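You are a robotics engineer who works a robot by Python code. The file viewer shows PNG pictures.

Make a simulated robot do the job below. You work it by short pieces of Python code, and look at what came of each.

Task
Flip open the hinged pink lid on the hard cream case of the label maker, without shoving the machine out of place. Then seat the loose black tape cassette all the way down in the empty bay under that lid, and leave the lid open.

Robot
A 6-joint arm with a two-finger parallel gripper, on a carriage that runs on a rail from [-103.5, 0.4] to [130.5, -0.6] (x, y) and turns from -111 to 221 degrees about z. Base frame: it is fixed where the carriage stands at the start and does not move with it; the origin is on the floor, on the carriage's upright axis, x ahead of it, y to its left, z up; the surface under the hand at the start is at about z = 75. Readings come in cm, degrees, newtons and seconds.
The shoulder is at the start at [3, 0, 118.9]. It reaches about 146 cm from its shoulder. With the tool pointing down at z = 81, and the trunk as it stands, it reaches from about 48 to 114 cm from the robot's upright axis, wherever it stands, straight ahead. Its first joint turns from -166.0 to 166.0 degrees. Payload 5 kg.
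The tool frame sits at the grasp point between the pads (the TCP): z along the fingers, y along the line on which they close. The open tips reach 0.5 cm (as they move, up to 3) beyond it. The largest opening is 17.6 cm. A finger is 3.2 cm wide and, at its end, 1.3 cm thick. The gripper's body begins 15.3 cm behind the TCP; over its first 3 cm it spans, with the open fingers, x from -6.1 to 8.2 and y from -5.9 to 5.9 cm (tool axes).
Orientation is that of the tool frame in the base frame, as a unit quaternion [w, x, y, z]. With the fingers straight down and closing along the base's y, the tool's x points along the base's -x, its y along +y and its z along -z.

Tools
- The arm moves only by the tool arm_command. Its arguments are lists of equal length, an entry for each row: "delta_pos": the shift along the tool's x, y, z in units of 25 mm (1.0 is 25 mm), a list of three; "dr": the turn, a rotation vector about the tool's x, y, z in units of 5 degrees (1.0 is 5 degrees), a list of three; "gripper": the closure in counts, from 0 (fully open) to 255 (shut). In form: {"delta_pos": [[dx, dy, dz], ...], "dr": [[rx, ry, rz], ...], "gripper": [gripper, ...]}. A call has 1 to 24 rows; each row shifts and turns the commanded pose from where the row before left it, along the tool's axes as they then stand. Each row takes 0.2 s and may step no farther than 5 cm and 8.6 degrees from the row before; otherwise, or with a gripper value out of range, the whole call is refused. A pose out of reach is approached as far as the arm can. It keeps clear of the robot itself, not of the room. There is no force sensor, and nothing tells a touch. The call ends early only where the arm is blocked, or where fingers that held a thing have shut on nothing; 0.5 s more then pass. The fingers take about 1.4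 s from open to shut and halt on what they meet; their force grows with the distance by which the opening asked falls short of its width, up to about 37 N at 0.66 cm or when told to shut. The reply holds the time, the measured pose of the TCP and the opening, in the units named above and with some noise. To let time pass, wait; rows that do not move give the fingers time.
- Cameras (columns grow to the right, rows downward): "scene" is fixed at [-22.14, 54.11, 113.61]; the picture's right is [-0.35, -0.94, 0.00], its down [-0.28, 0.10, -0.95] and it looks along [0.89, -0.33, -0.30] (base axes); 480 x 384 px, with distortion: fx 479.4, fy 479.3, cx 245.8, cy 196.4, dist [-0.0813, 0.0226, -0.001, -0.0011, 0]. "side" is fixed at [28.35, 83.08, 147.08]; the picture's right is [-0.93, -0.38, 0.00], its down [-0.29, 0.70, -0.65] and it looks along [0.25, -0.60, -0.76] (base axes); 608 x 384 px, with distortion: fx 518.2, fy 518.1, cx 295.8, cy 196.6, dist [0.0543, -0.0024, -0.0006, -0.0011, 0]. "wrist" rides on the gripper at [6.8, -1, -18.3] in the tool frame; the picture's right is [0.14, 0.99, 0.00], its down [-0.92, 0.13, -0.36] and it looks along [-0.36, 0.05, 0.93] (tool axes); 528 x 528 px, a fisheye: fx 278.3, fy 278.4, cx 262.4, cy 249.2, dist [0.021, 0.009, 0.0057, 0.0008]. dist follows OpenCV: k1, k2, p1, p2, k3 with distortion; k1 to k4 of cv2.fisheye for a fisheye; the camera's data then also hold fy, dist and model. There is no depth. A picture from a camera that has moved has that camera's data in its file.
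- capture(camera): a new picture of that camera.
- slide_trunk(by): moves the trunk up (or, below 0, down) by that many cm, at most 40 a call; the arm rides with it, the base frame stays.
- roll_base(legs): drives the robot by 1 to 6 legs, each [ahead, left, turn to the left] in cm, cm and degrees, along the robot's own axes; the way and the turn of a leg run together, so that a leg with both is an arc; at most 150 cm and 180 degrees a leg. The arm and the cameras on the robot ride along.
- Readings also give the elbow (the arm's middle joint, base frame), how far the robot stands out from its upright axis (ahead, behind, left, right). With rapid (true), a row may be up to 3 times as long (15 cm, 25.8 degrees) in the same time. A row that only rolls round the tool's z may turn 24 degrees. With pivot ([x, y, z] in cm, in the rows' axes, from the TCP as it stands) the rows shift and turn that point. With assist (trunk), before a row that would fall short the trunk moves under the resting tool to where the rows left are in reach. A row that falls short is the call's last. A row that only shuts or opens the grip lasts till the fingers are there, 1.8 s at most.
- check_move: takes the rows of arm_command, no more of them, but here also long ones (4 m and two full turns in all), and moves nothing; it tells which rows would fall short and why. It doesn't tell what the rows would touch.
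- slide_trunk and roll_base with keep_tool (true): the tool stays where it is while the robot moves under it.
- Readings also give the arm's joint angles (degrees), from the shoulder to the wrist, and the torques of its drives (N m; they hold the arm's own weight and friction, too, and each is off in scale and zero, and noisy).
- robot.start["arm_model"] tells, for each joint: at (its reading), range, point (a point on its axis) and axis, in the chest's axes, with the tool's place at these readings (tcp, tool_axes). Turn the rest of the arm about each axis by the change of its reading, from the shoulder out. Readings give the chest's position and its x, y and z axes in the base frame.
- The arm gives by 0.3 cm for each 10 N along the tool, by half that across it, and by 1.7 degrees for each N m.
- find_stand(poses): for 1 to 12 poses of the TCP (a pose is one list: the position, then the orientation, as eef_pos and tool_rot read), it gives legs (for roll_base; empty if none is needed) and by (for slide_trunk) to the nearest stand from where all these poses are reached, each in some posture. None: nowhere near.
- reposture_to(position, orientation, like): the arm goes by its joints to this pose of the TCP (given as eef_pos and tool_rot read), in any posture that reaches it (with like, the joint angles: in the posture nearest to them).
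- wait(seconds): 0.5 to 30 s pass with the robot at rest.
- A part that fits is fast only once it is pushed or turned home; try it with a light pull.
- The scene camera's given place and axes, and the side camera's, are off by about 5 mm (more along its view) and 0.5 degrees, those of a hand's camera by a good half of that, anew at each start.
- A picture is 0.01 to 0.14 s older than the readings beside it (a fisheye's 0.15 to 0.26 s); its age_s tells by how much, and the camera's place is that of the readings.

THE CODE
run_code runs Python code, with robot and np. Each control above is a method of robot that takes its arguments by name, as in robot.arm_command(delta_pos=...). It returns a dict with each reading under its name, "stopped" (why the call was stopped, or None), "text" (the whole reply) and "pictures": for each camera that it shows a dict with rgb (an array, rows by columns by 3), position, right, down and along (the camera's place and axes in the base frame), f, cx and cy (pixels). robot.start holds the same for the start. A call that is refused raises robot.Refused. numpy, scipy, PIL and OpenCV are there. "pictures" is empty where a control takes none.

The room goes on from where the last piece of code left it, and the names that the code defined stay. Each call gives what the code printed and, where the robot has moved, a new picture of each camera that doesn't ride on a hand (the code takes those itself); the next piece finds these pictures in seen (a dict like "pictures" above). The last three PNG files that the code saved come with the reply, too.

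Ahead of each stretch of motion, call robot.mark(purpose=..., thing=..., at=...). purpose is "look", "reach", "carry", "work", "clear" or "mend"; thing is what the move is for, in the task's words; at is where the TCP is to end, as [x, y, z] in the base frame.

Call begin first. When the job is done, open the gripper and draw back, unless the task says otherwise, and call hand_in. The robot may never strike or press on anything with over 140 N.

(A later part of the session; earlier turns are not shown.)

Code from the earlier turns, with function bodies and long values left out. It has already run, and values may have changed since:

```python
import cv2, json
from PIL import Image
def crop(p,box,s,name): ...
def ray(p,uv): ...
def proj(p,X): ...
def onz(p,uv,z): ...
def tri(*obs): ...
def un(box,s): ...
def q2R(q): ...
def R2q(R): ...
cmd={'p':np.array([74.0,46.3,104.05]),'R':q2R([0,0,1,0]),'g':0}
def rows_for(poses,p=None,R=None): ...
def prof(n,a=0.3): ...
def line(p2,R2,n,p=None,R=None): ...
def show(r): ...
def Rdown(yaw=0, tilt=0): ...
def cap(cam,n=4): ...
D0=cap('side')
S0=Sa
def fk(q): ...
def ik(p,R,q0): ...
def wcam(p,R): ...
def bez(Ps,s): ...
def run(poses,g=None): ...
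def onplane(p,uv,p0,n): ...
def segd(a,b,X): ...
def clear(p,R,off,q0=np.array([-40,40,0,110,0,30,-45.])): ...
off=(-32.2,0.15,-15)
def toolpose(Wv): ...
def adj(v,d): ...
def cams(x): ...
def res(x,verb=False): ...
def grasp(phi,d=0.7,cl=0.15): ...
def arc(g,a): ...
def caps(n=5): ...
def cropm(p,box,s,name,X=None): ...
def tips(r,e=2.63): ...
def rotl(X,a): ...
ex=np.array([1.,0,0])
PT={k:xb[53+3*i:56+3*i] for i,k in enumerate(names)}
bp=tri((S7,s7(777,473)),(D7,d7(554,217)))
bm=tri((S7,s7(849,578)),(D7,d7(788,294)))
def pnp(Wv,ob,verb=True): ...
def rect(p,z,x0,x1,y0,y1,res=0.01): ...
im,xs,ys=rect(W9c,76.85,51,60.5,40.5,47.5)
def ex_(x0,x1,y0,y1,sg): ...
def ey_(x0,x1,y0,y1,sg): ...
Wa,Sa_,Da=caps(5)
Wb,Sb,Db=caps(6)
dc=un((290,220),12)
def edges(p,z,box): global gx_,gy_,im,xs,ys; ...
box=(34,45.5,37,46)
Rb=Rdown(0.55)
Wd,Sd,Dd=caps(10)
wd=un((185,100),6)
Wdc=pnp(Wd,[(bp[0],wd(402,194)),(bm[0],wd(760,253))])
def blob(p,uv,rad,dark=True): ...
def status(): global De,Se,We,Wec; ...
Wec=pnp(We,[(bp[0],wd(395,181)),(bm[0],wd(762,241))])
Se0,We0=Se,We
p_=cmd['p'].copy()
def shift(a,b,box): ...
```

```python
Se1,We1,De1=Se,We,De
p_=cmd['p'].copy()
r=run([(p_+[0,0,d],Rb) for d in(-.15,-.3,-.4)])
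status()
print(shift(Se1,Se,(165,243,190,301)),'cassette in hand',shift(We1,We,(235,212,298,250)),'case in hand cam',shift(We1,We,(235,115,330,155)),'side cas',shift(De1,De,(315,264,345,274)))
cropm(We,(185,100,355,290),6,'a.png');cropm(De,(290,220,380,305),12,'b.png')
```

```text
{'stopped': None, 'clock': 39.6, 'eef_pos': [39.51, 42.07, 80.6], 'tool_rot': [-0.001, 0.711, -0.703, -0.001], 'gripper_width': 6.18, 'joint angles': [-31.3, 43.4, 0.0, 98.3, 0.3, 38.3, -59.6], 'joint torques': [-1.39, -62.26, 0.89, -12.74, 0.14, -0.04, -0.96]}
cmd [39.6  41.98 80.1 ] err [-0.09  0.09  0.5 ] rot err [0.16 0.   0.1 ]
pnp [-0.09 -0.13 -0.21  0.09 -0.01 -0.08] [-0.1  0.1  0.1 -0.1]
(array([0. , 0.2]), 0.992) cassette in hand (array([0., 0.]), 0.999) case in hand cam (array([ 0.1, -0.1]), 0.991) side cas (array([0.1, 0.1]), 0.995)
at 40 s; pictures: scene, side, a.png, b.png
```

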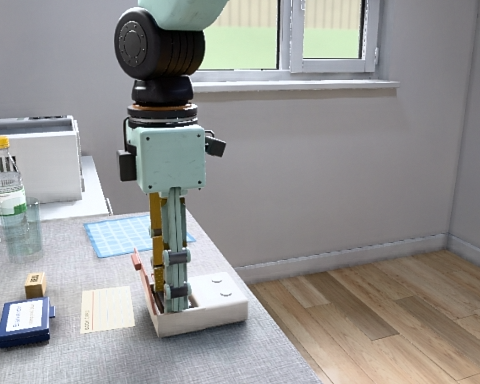

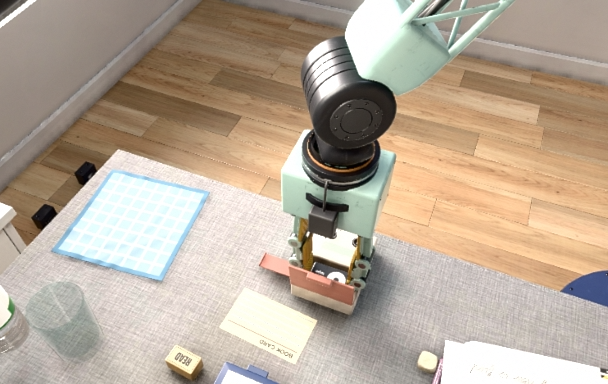

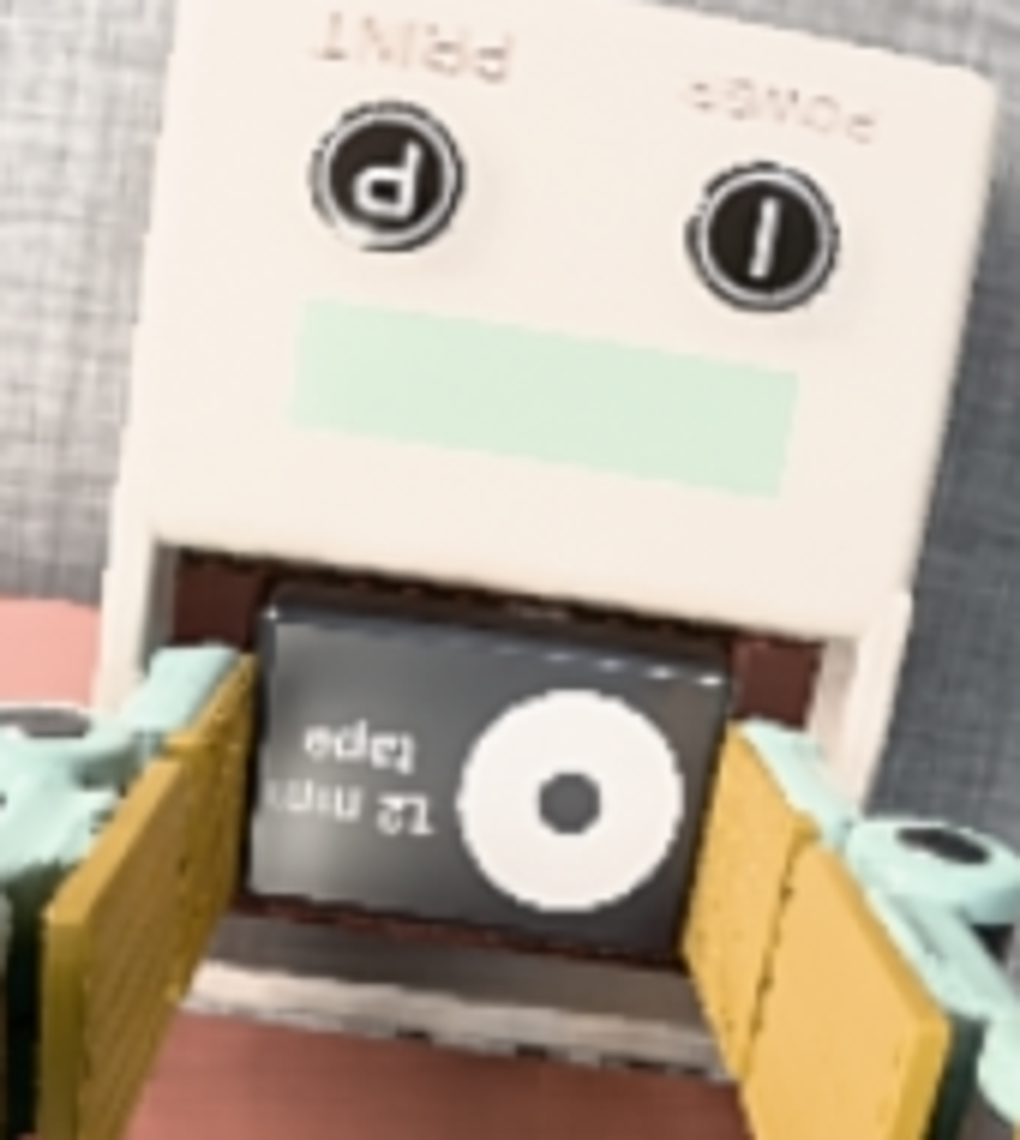

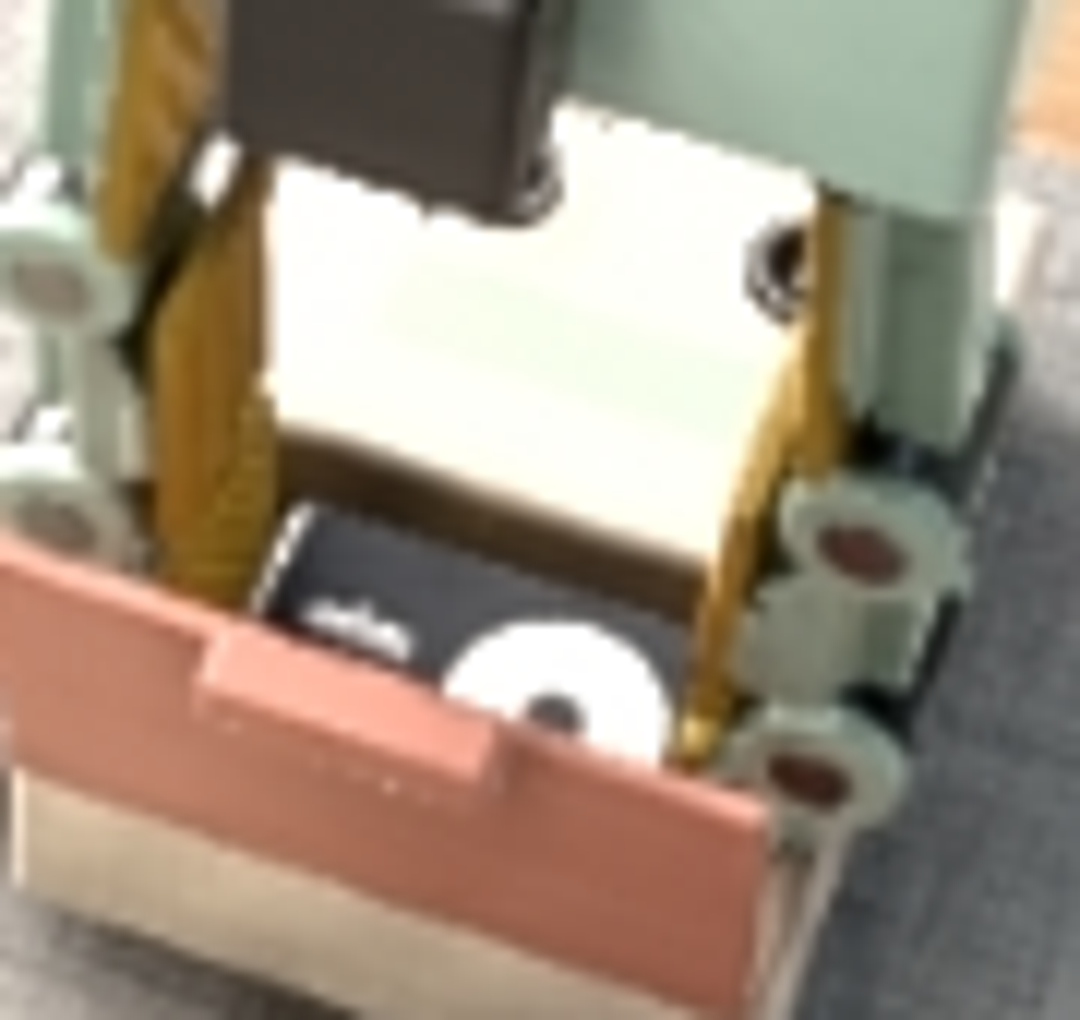

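```python
robot.mark(purpose='clear',thing='black tape cassette',at=[37,38,90])
p_=cmd['p'].copy()
r=run([(p_+[0,0,.25],Rb),(p_+[0,0,.47],Rb),(p_+[0,0,.47],Rb)],[172,172,164])
status()
print(shift(Se1,Se,(165,243,190,301)),'cassette in hand',shift(We1,We,(235,212,298,250)),'case',shift(Se1,Se,(205,272,250,322)),'side cas',shift(De1,De,(315,264,345,274)))
cropm(We,(185,170,355,290),7,'a.png')
```

```text
{'stopped': None, 'clock': 41.2, 'eef_pos': [39.5, 42.07, 80.63], 'tool_rot': [0.0, 0.711, -0.703, -0.001], 'gripper_width': 6.18, 'joint angles': [-31.3, 43.4, 0.0, 98.2, 0.3, 38.4, -59.6], 'joint torques': [-4.08, -67.58, 0.92, -16.2, 0.34, 0.6, -1.05]}
cmd [39.6  41.98 80.57] err [-0.1   0.09  0.06] rot err [0.08 0.08 0.1 ]
pnp [-0.08 -0.14 -0.22  0.09  0.01 -0.12] [-0.1  0.1  0.1 -0.2]
(array([0., 0.]), 0.996) cassette in hand (array([ 0. , -0.3]), 0.99) case (array([0., 0.]), 0.999) side cas (array([0. , 0.2]), 0.984)
at 41 s; pictures: scene, side, a.png
```

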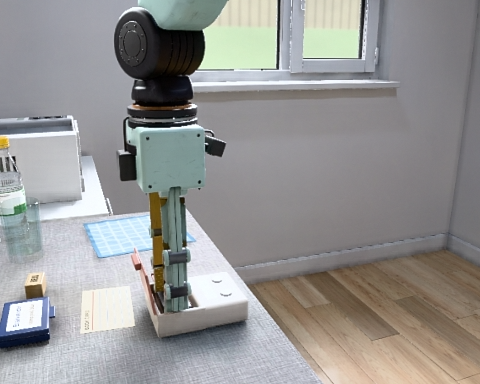

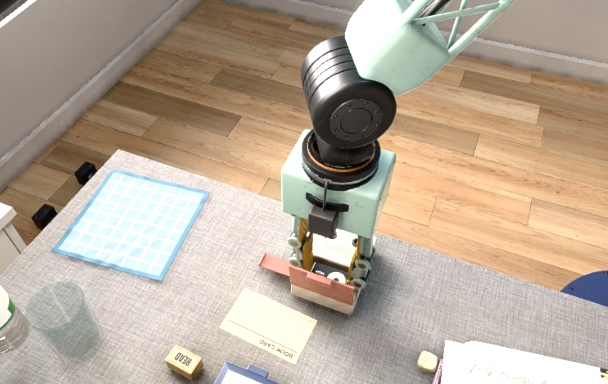

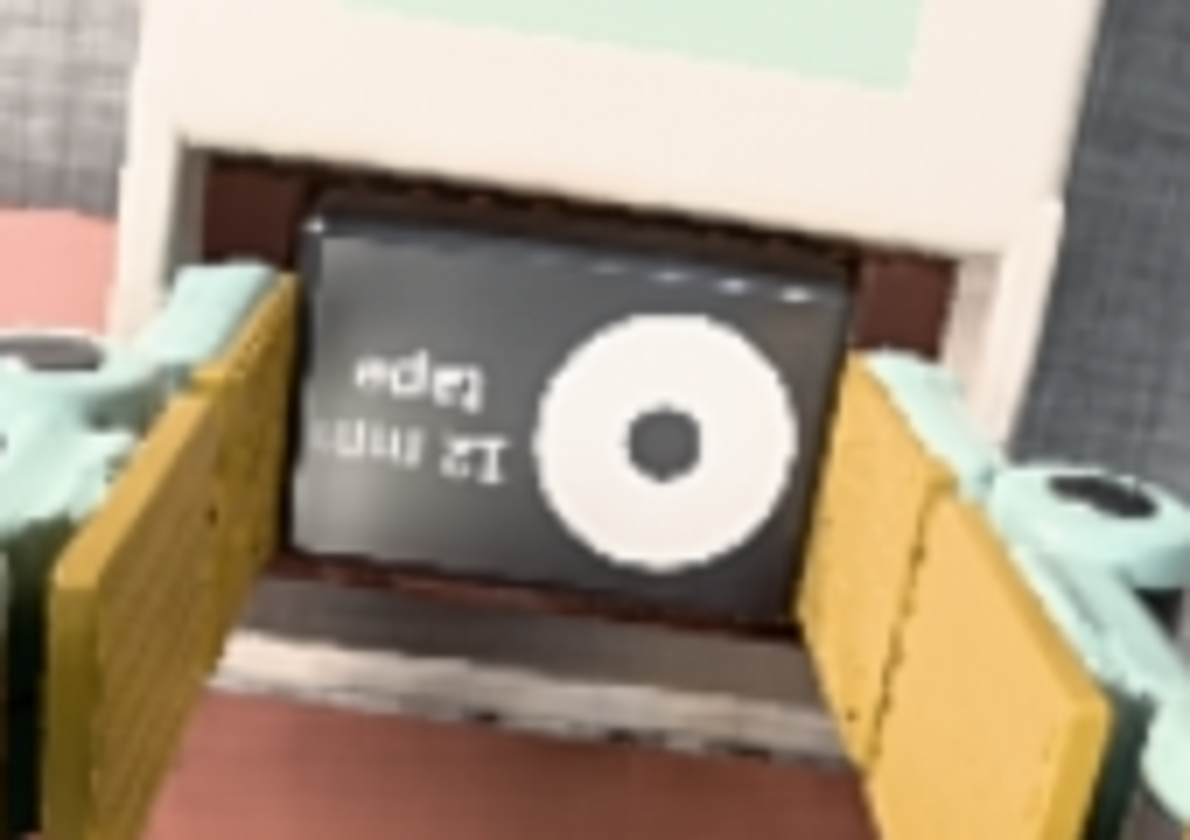

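```python
for nm,b in [('L knuckle',(145,238,190,275)),('R knuckle',(350,265,392,300)),('L tip',(200,208,226,240)),('R tip',(303,222,325,250))]: print(nm,shift(We1,We,b),shift(Wb,Wa,b))
```

```text
L knuckle (array([-0.3,  0. ]), 0.997) (array([-4.4, -0.4]), 0.986)
R knuckle (array([0.3, 0.1]), 0.996) (array([4.1, 0.4]), 0.977)
L tip (array([-0.3,  0. ]), 0.991) (array([-3.7, -0.2]), 0.97)
R tip (array([0., 0.]), 0.985) (array([2.4, 0.1]), 0.928)
at 41 s; pictures: none, as the robot has not moved
```

```python
Se2,We2,De2=Se,We,De
p_=cmd['p'].copy()
r=run([(p_+[0,0,d],Rb) for d in(.12,.28,.45)])
status()
print('hand',shift(Se2,Se,(165,243,190,301)),'cassette in hand',shift(We2,We,(235,212,298,250)),'case',shift(Se2,Se,(205,272,250,322)),shift(Se2,Se,(150,316,185,342)),'side cas',shift(De2,De,(315,264,345,274)))
for nm,b in [('L knuckle',(145,238,190,275)),('R knuckle',(350,265,392,300))]: print(nm,shift(We1,We,b))
cropm(We,(185,170,355,290),7,'a.png');cropm(De,(290,220,380,305),12,'b.png')
```

```text
{'stopped': None, 'clock': 42.2, 'eef_pos': [39.49, 41.88, 80.93], 'tool_rot': [0.0, 0.711, -0.703, -0.001], 'gripper_width': 6.18, 'joint angles': [-31.3, 43.2, 0.0, 98.2, 0.3, 38.6, -59.6], 'joint torques': [-0.76, -72.4, 1.8, -16.36, 0.29, 0.46, -0.96]}
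cmd [39.6  41.98 81.02] err [-0.11 -0.1  -0.09] rot err [0.08 0.08 0.1 ]
pnp [-0.14 -0.17 -0.11  0.09 -0.02 -0.12] [-0.1  0.1  0.1 -0.2]
hand (array([ 0.2, -1.9]), 0.975) cassette in hand (array([ 0. , -0.8]), 0.984) case (array([0., 0.]), 0.999) (array([0., 0.]), 0.985) side cas (array([ 0. , -0.1]), 0.989)
L knuckle (array([-1. , -0.1]), 0.997)
R knuckle (array([1. , 0.1]), 0.994)
at 42 s; pictures: scene, side, a.png, b.png
```

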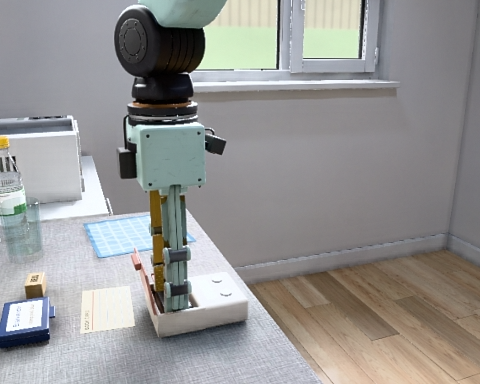

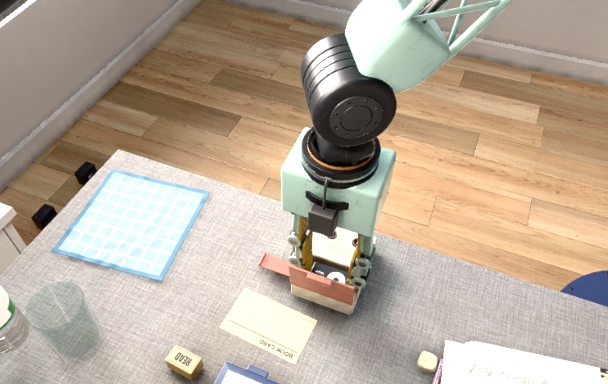

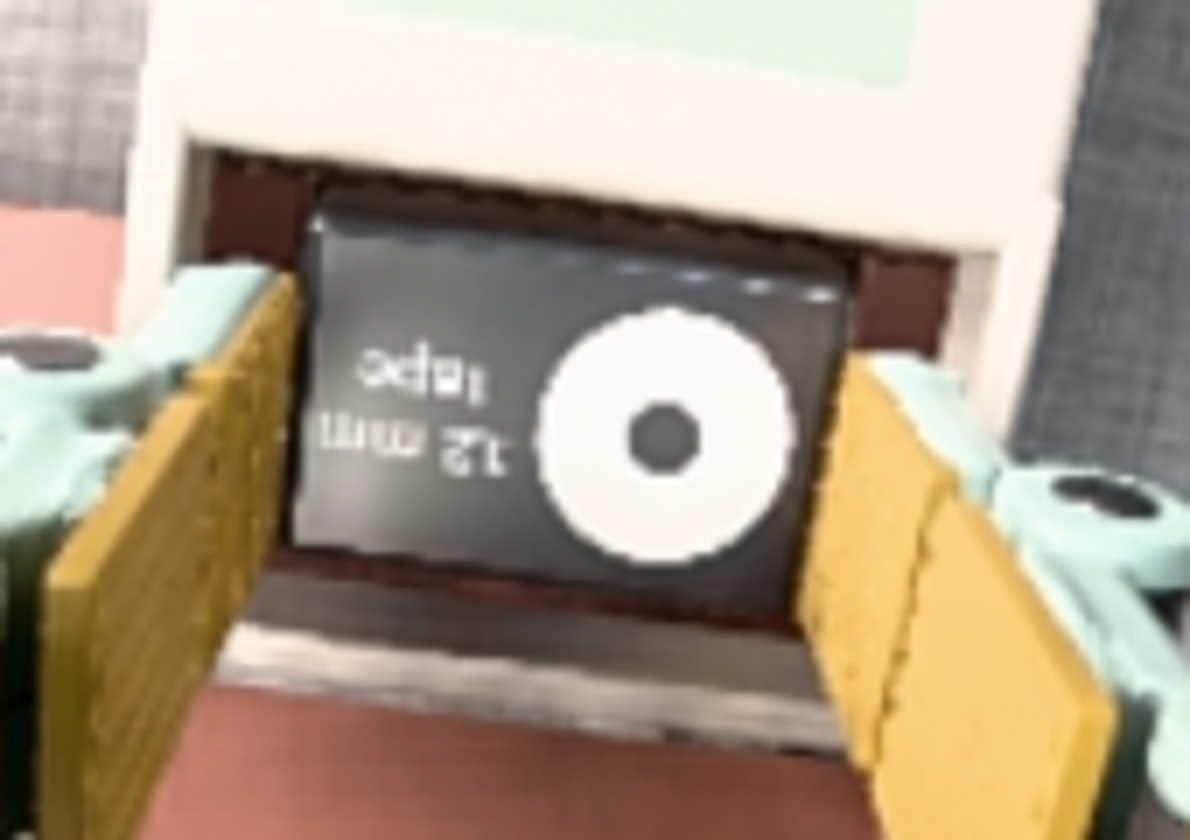

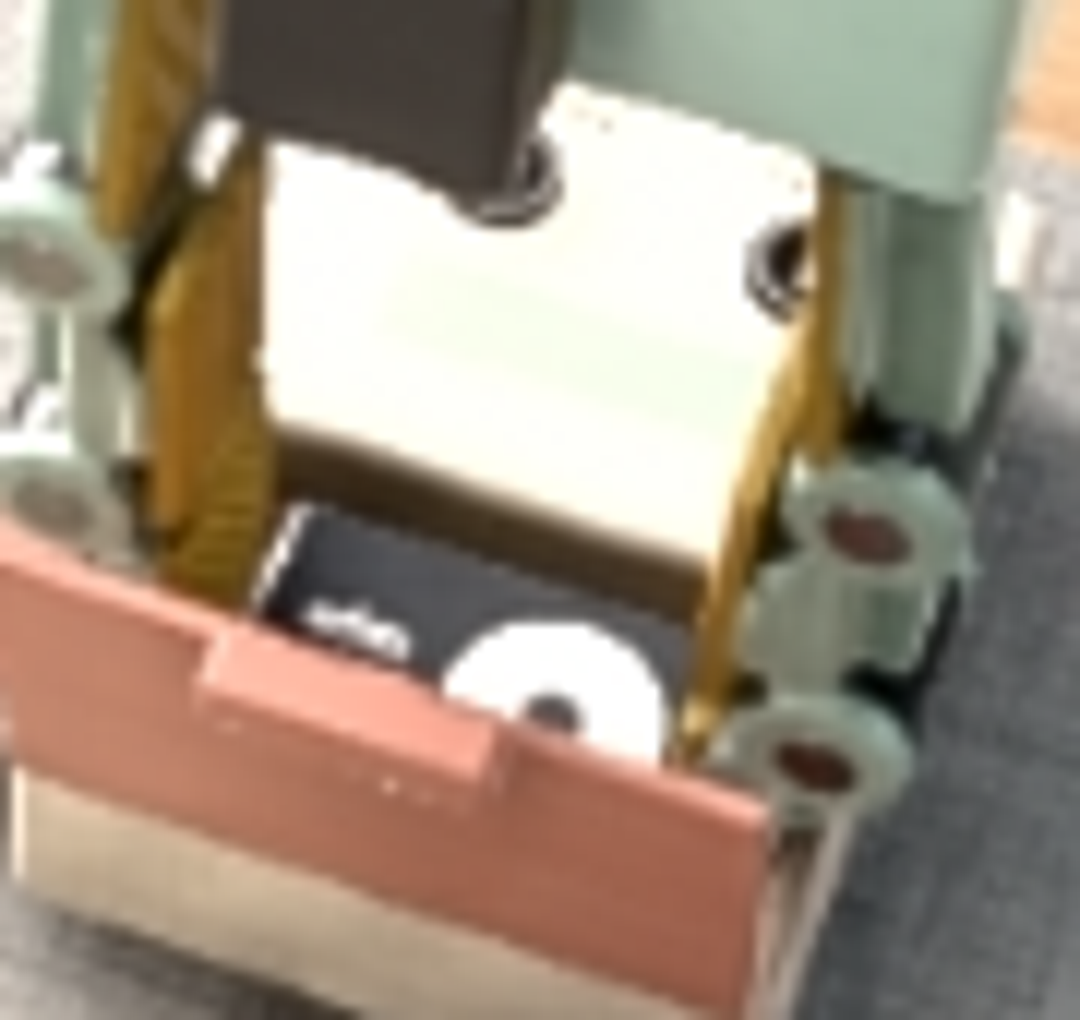

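```python
p_=cmd['p'].copy();pe=np.array([37.5,37.0,91.0])
poses=[(p_+[0,0,d],Rb) for d in(.2,.5,.9,1.5)]
poses+=[(bez([p_+[0,0,1.5],p_+[0,0,6.5],pe],s),Rb) for s in(.1,.23,.38,.53,.68,.81,.91,.97,1)]
print(min(clear(p,R,off,np.array(r['joint angles']))[0] for p,R in poses))
robot.mark(purpose='clear',thing='black tape cassette',at=pe.tolist())
r=run(poses,[164]*4+[150,125,100,75,50,25,0,0,0])
Wf,Sf,Df=caps(10)
print('case',shift(Se2,Sf,(205,272,250,322)),'since start',shift(S0,Sf,(205,272,250,322)),'side cas',shift(De2,Df,(315,264,345,274)))
print('lamp corner',np.abs(Df['rgb'][:14,:14].astype(int)-D0['rgb'][:14,:14]).mean())
cropm(Wf,(165,170,305,340),6.5,'a.png');cropm(Df,(290,220,380,305),12,'b.png');cropm(Sf,(125,245,220,330),12,'c.png')
```

```text
15.879573914551628
{'stopped': None, 'clock': 45.3, 'eef_pos': [37.49, 36.95, 90.86], 'tool_rot': [0.0, 0.711, -0.703, 0.001], 'gripper_width': 17.6, 'joint angles': [-29.1, 34.4, 0.0, 101.6, -0.2, 44.0, -61.4], 'joint torques': [-1.29, -63.55, 2.02, -19.45, 0.57, 0.39, -1.12]}
cmd [37.5 37.  91. ] err [-0.01 -0.05 -0.14] rot err [-0.08 -0.08  0.1 ]
case (array([0. , 0.1]), 0.996) since start (array([-0.2,  0.4]), 0.987) side cas (array([-0.3,  0. ]), 0.966)
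lamp corner 0.6105442176870748
at 45 s; pictures: scene, side, a.png, b.png, c.png
```

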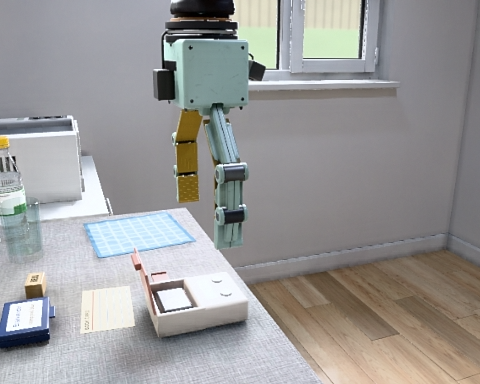

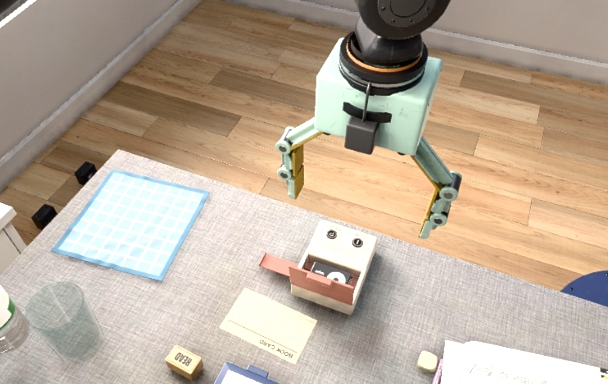

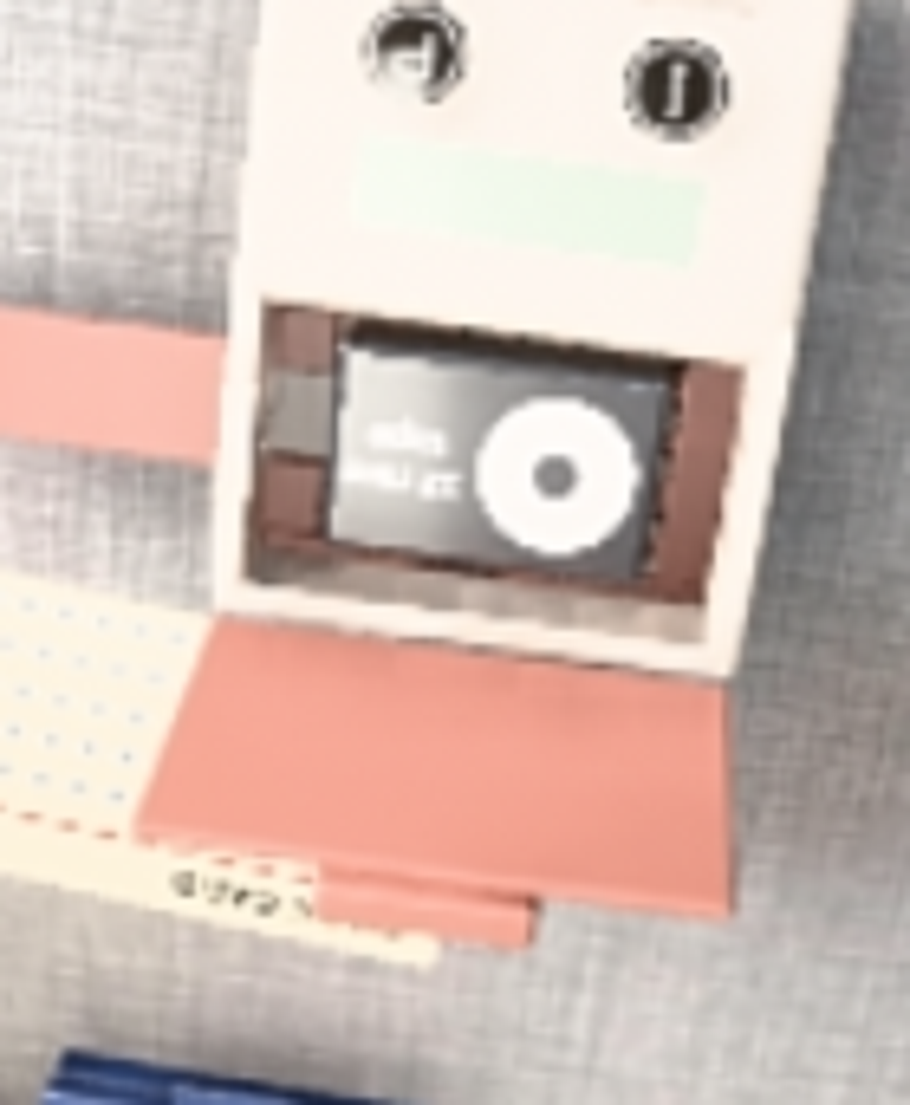

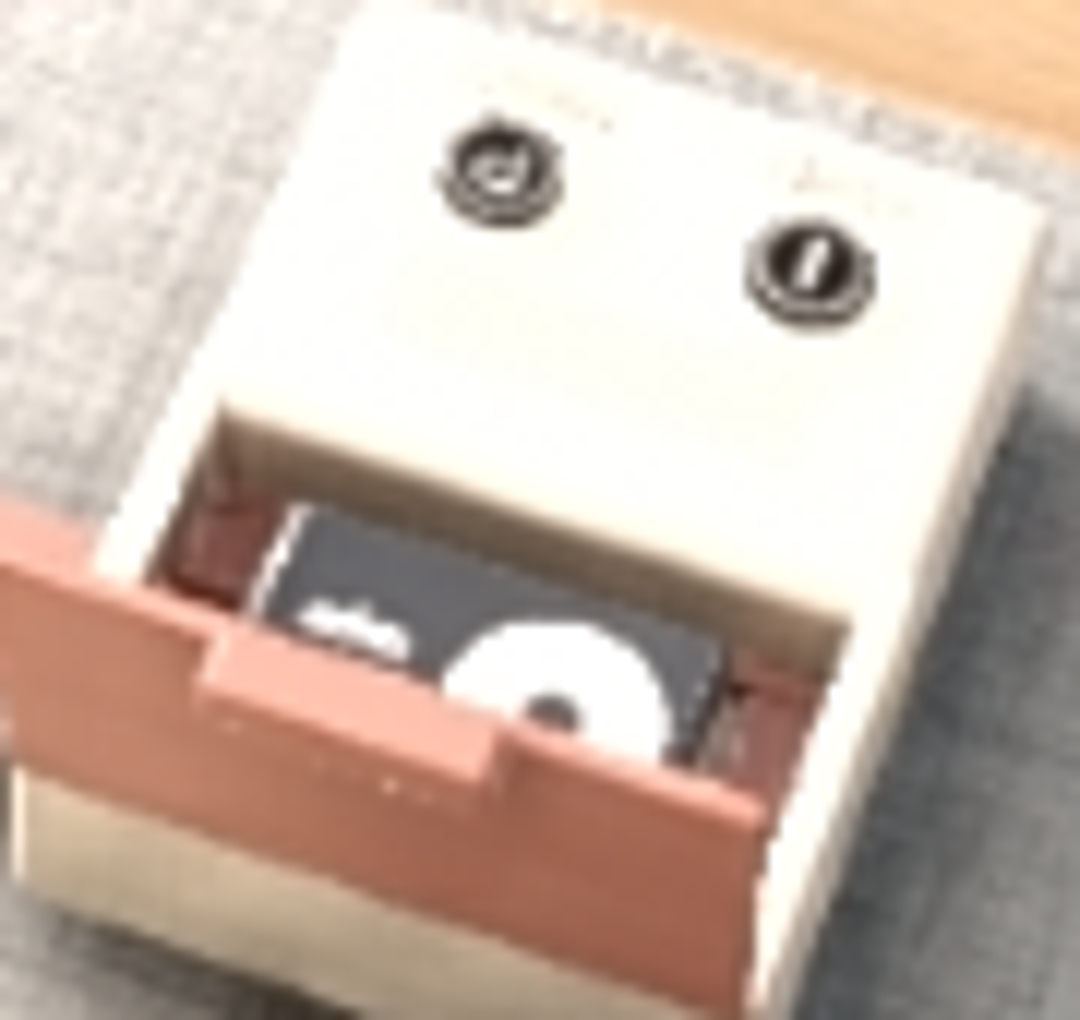

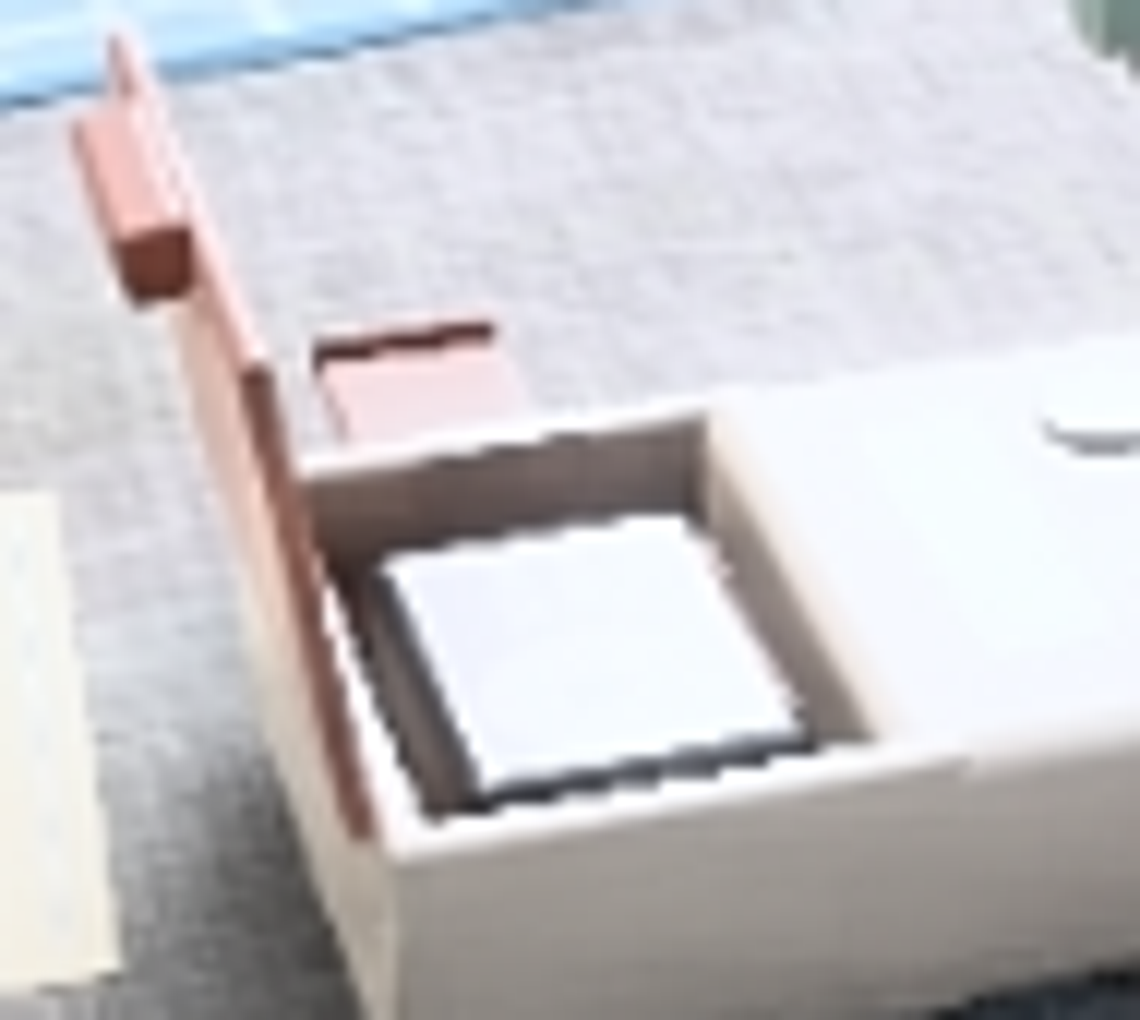

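```python
wf=un((165,170),6.5);sf=un((125,245),12)
Wfc=pnp(Wf,[(bp[0],wf(414,52)),(bm[0],wf(677,88))])
print('hub',tri((Wfc,wf(555,476)),(Df,dc(551,719))))
for a,b in [((343,348),(682,512)),((331,540),(385,560)),((640,572),(483,790)),((667,388),(800,731))]: print(tri((Wfc,wf(*a)),(Sf,sf(*b))))
a=onplane(Sf,sf(256,370),[34.93,0,0],ex);b=onplane(Sf,sf(364,838),[34.93,0,0],ex);print('lid angle',np.degrees(np.arctan2(a[2]-b[2],-(a[1]-b[1]))))
print('buttons',onz(Df,dc(502,174),79.07).round(2),onz(Df,dc(811,272),79.07).round(2),'were',PT['btn+'].round(2),PT['btn-'].round(2))
```

```text
pnp [-0.05 -0.21 -0.04  0.14 -0.05  0.05] [ 0.  -0.2 -0.   0.1]
hub (array([38.54, 41.45, 78.26]), [0.03, 0.03])
(array([42.66, 39.54, 78.26]), [0.06, 0.06])
(array([42.56, 43.33, 78.3 ]), [0.0, 0.0])
(array([36.77, 43.2 , 78.2 ]), [0.07, 0.07])
(array([36.8 , 39.46, 78.27]), [0.02, 0.02])
lid angle 97.91287548665875
buttons [41.88 34.09 79.07] [37.49 34.03 79.07] were [41.93 33.84 79.06] [37.52 33.84 79.08]
at 45 s; pictures: none, as the robot has not moved
```

Request:
hand_in()

```text
Handed in.
```

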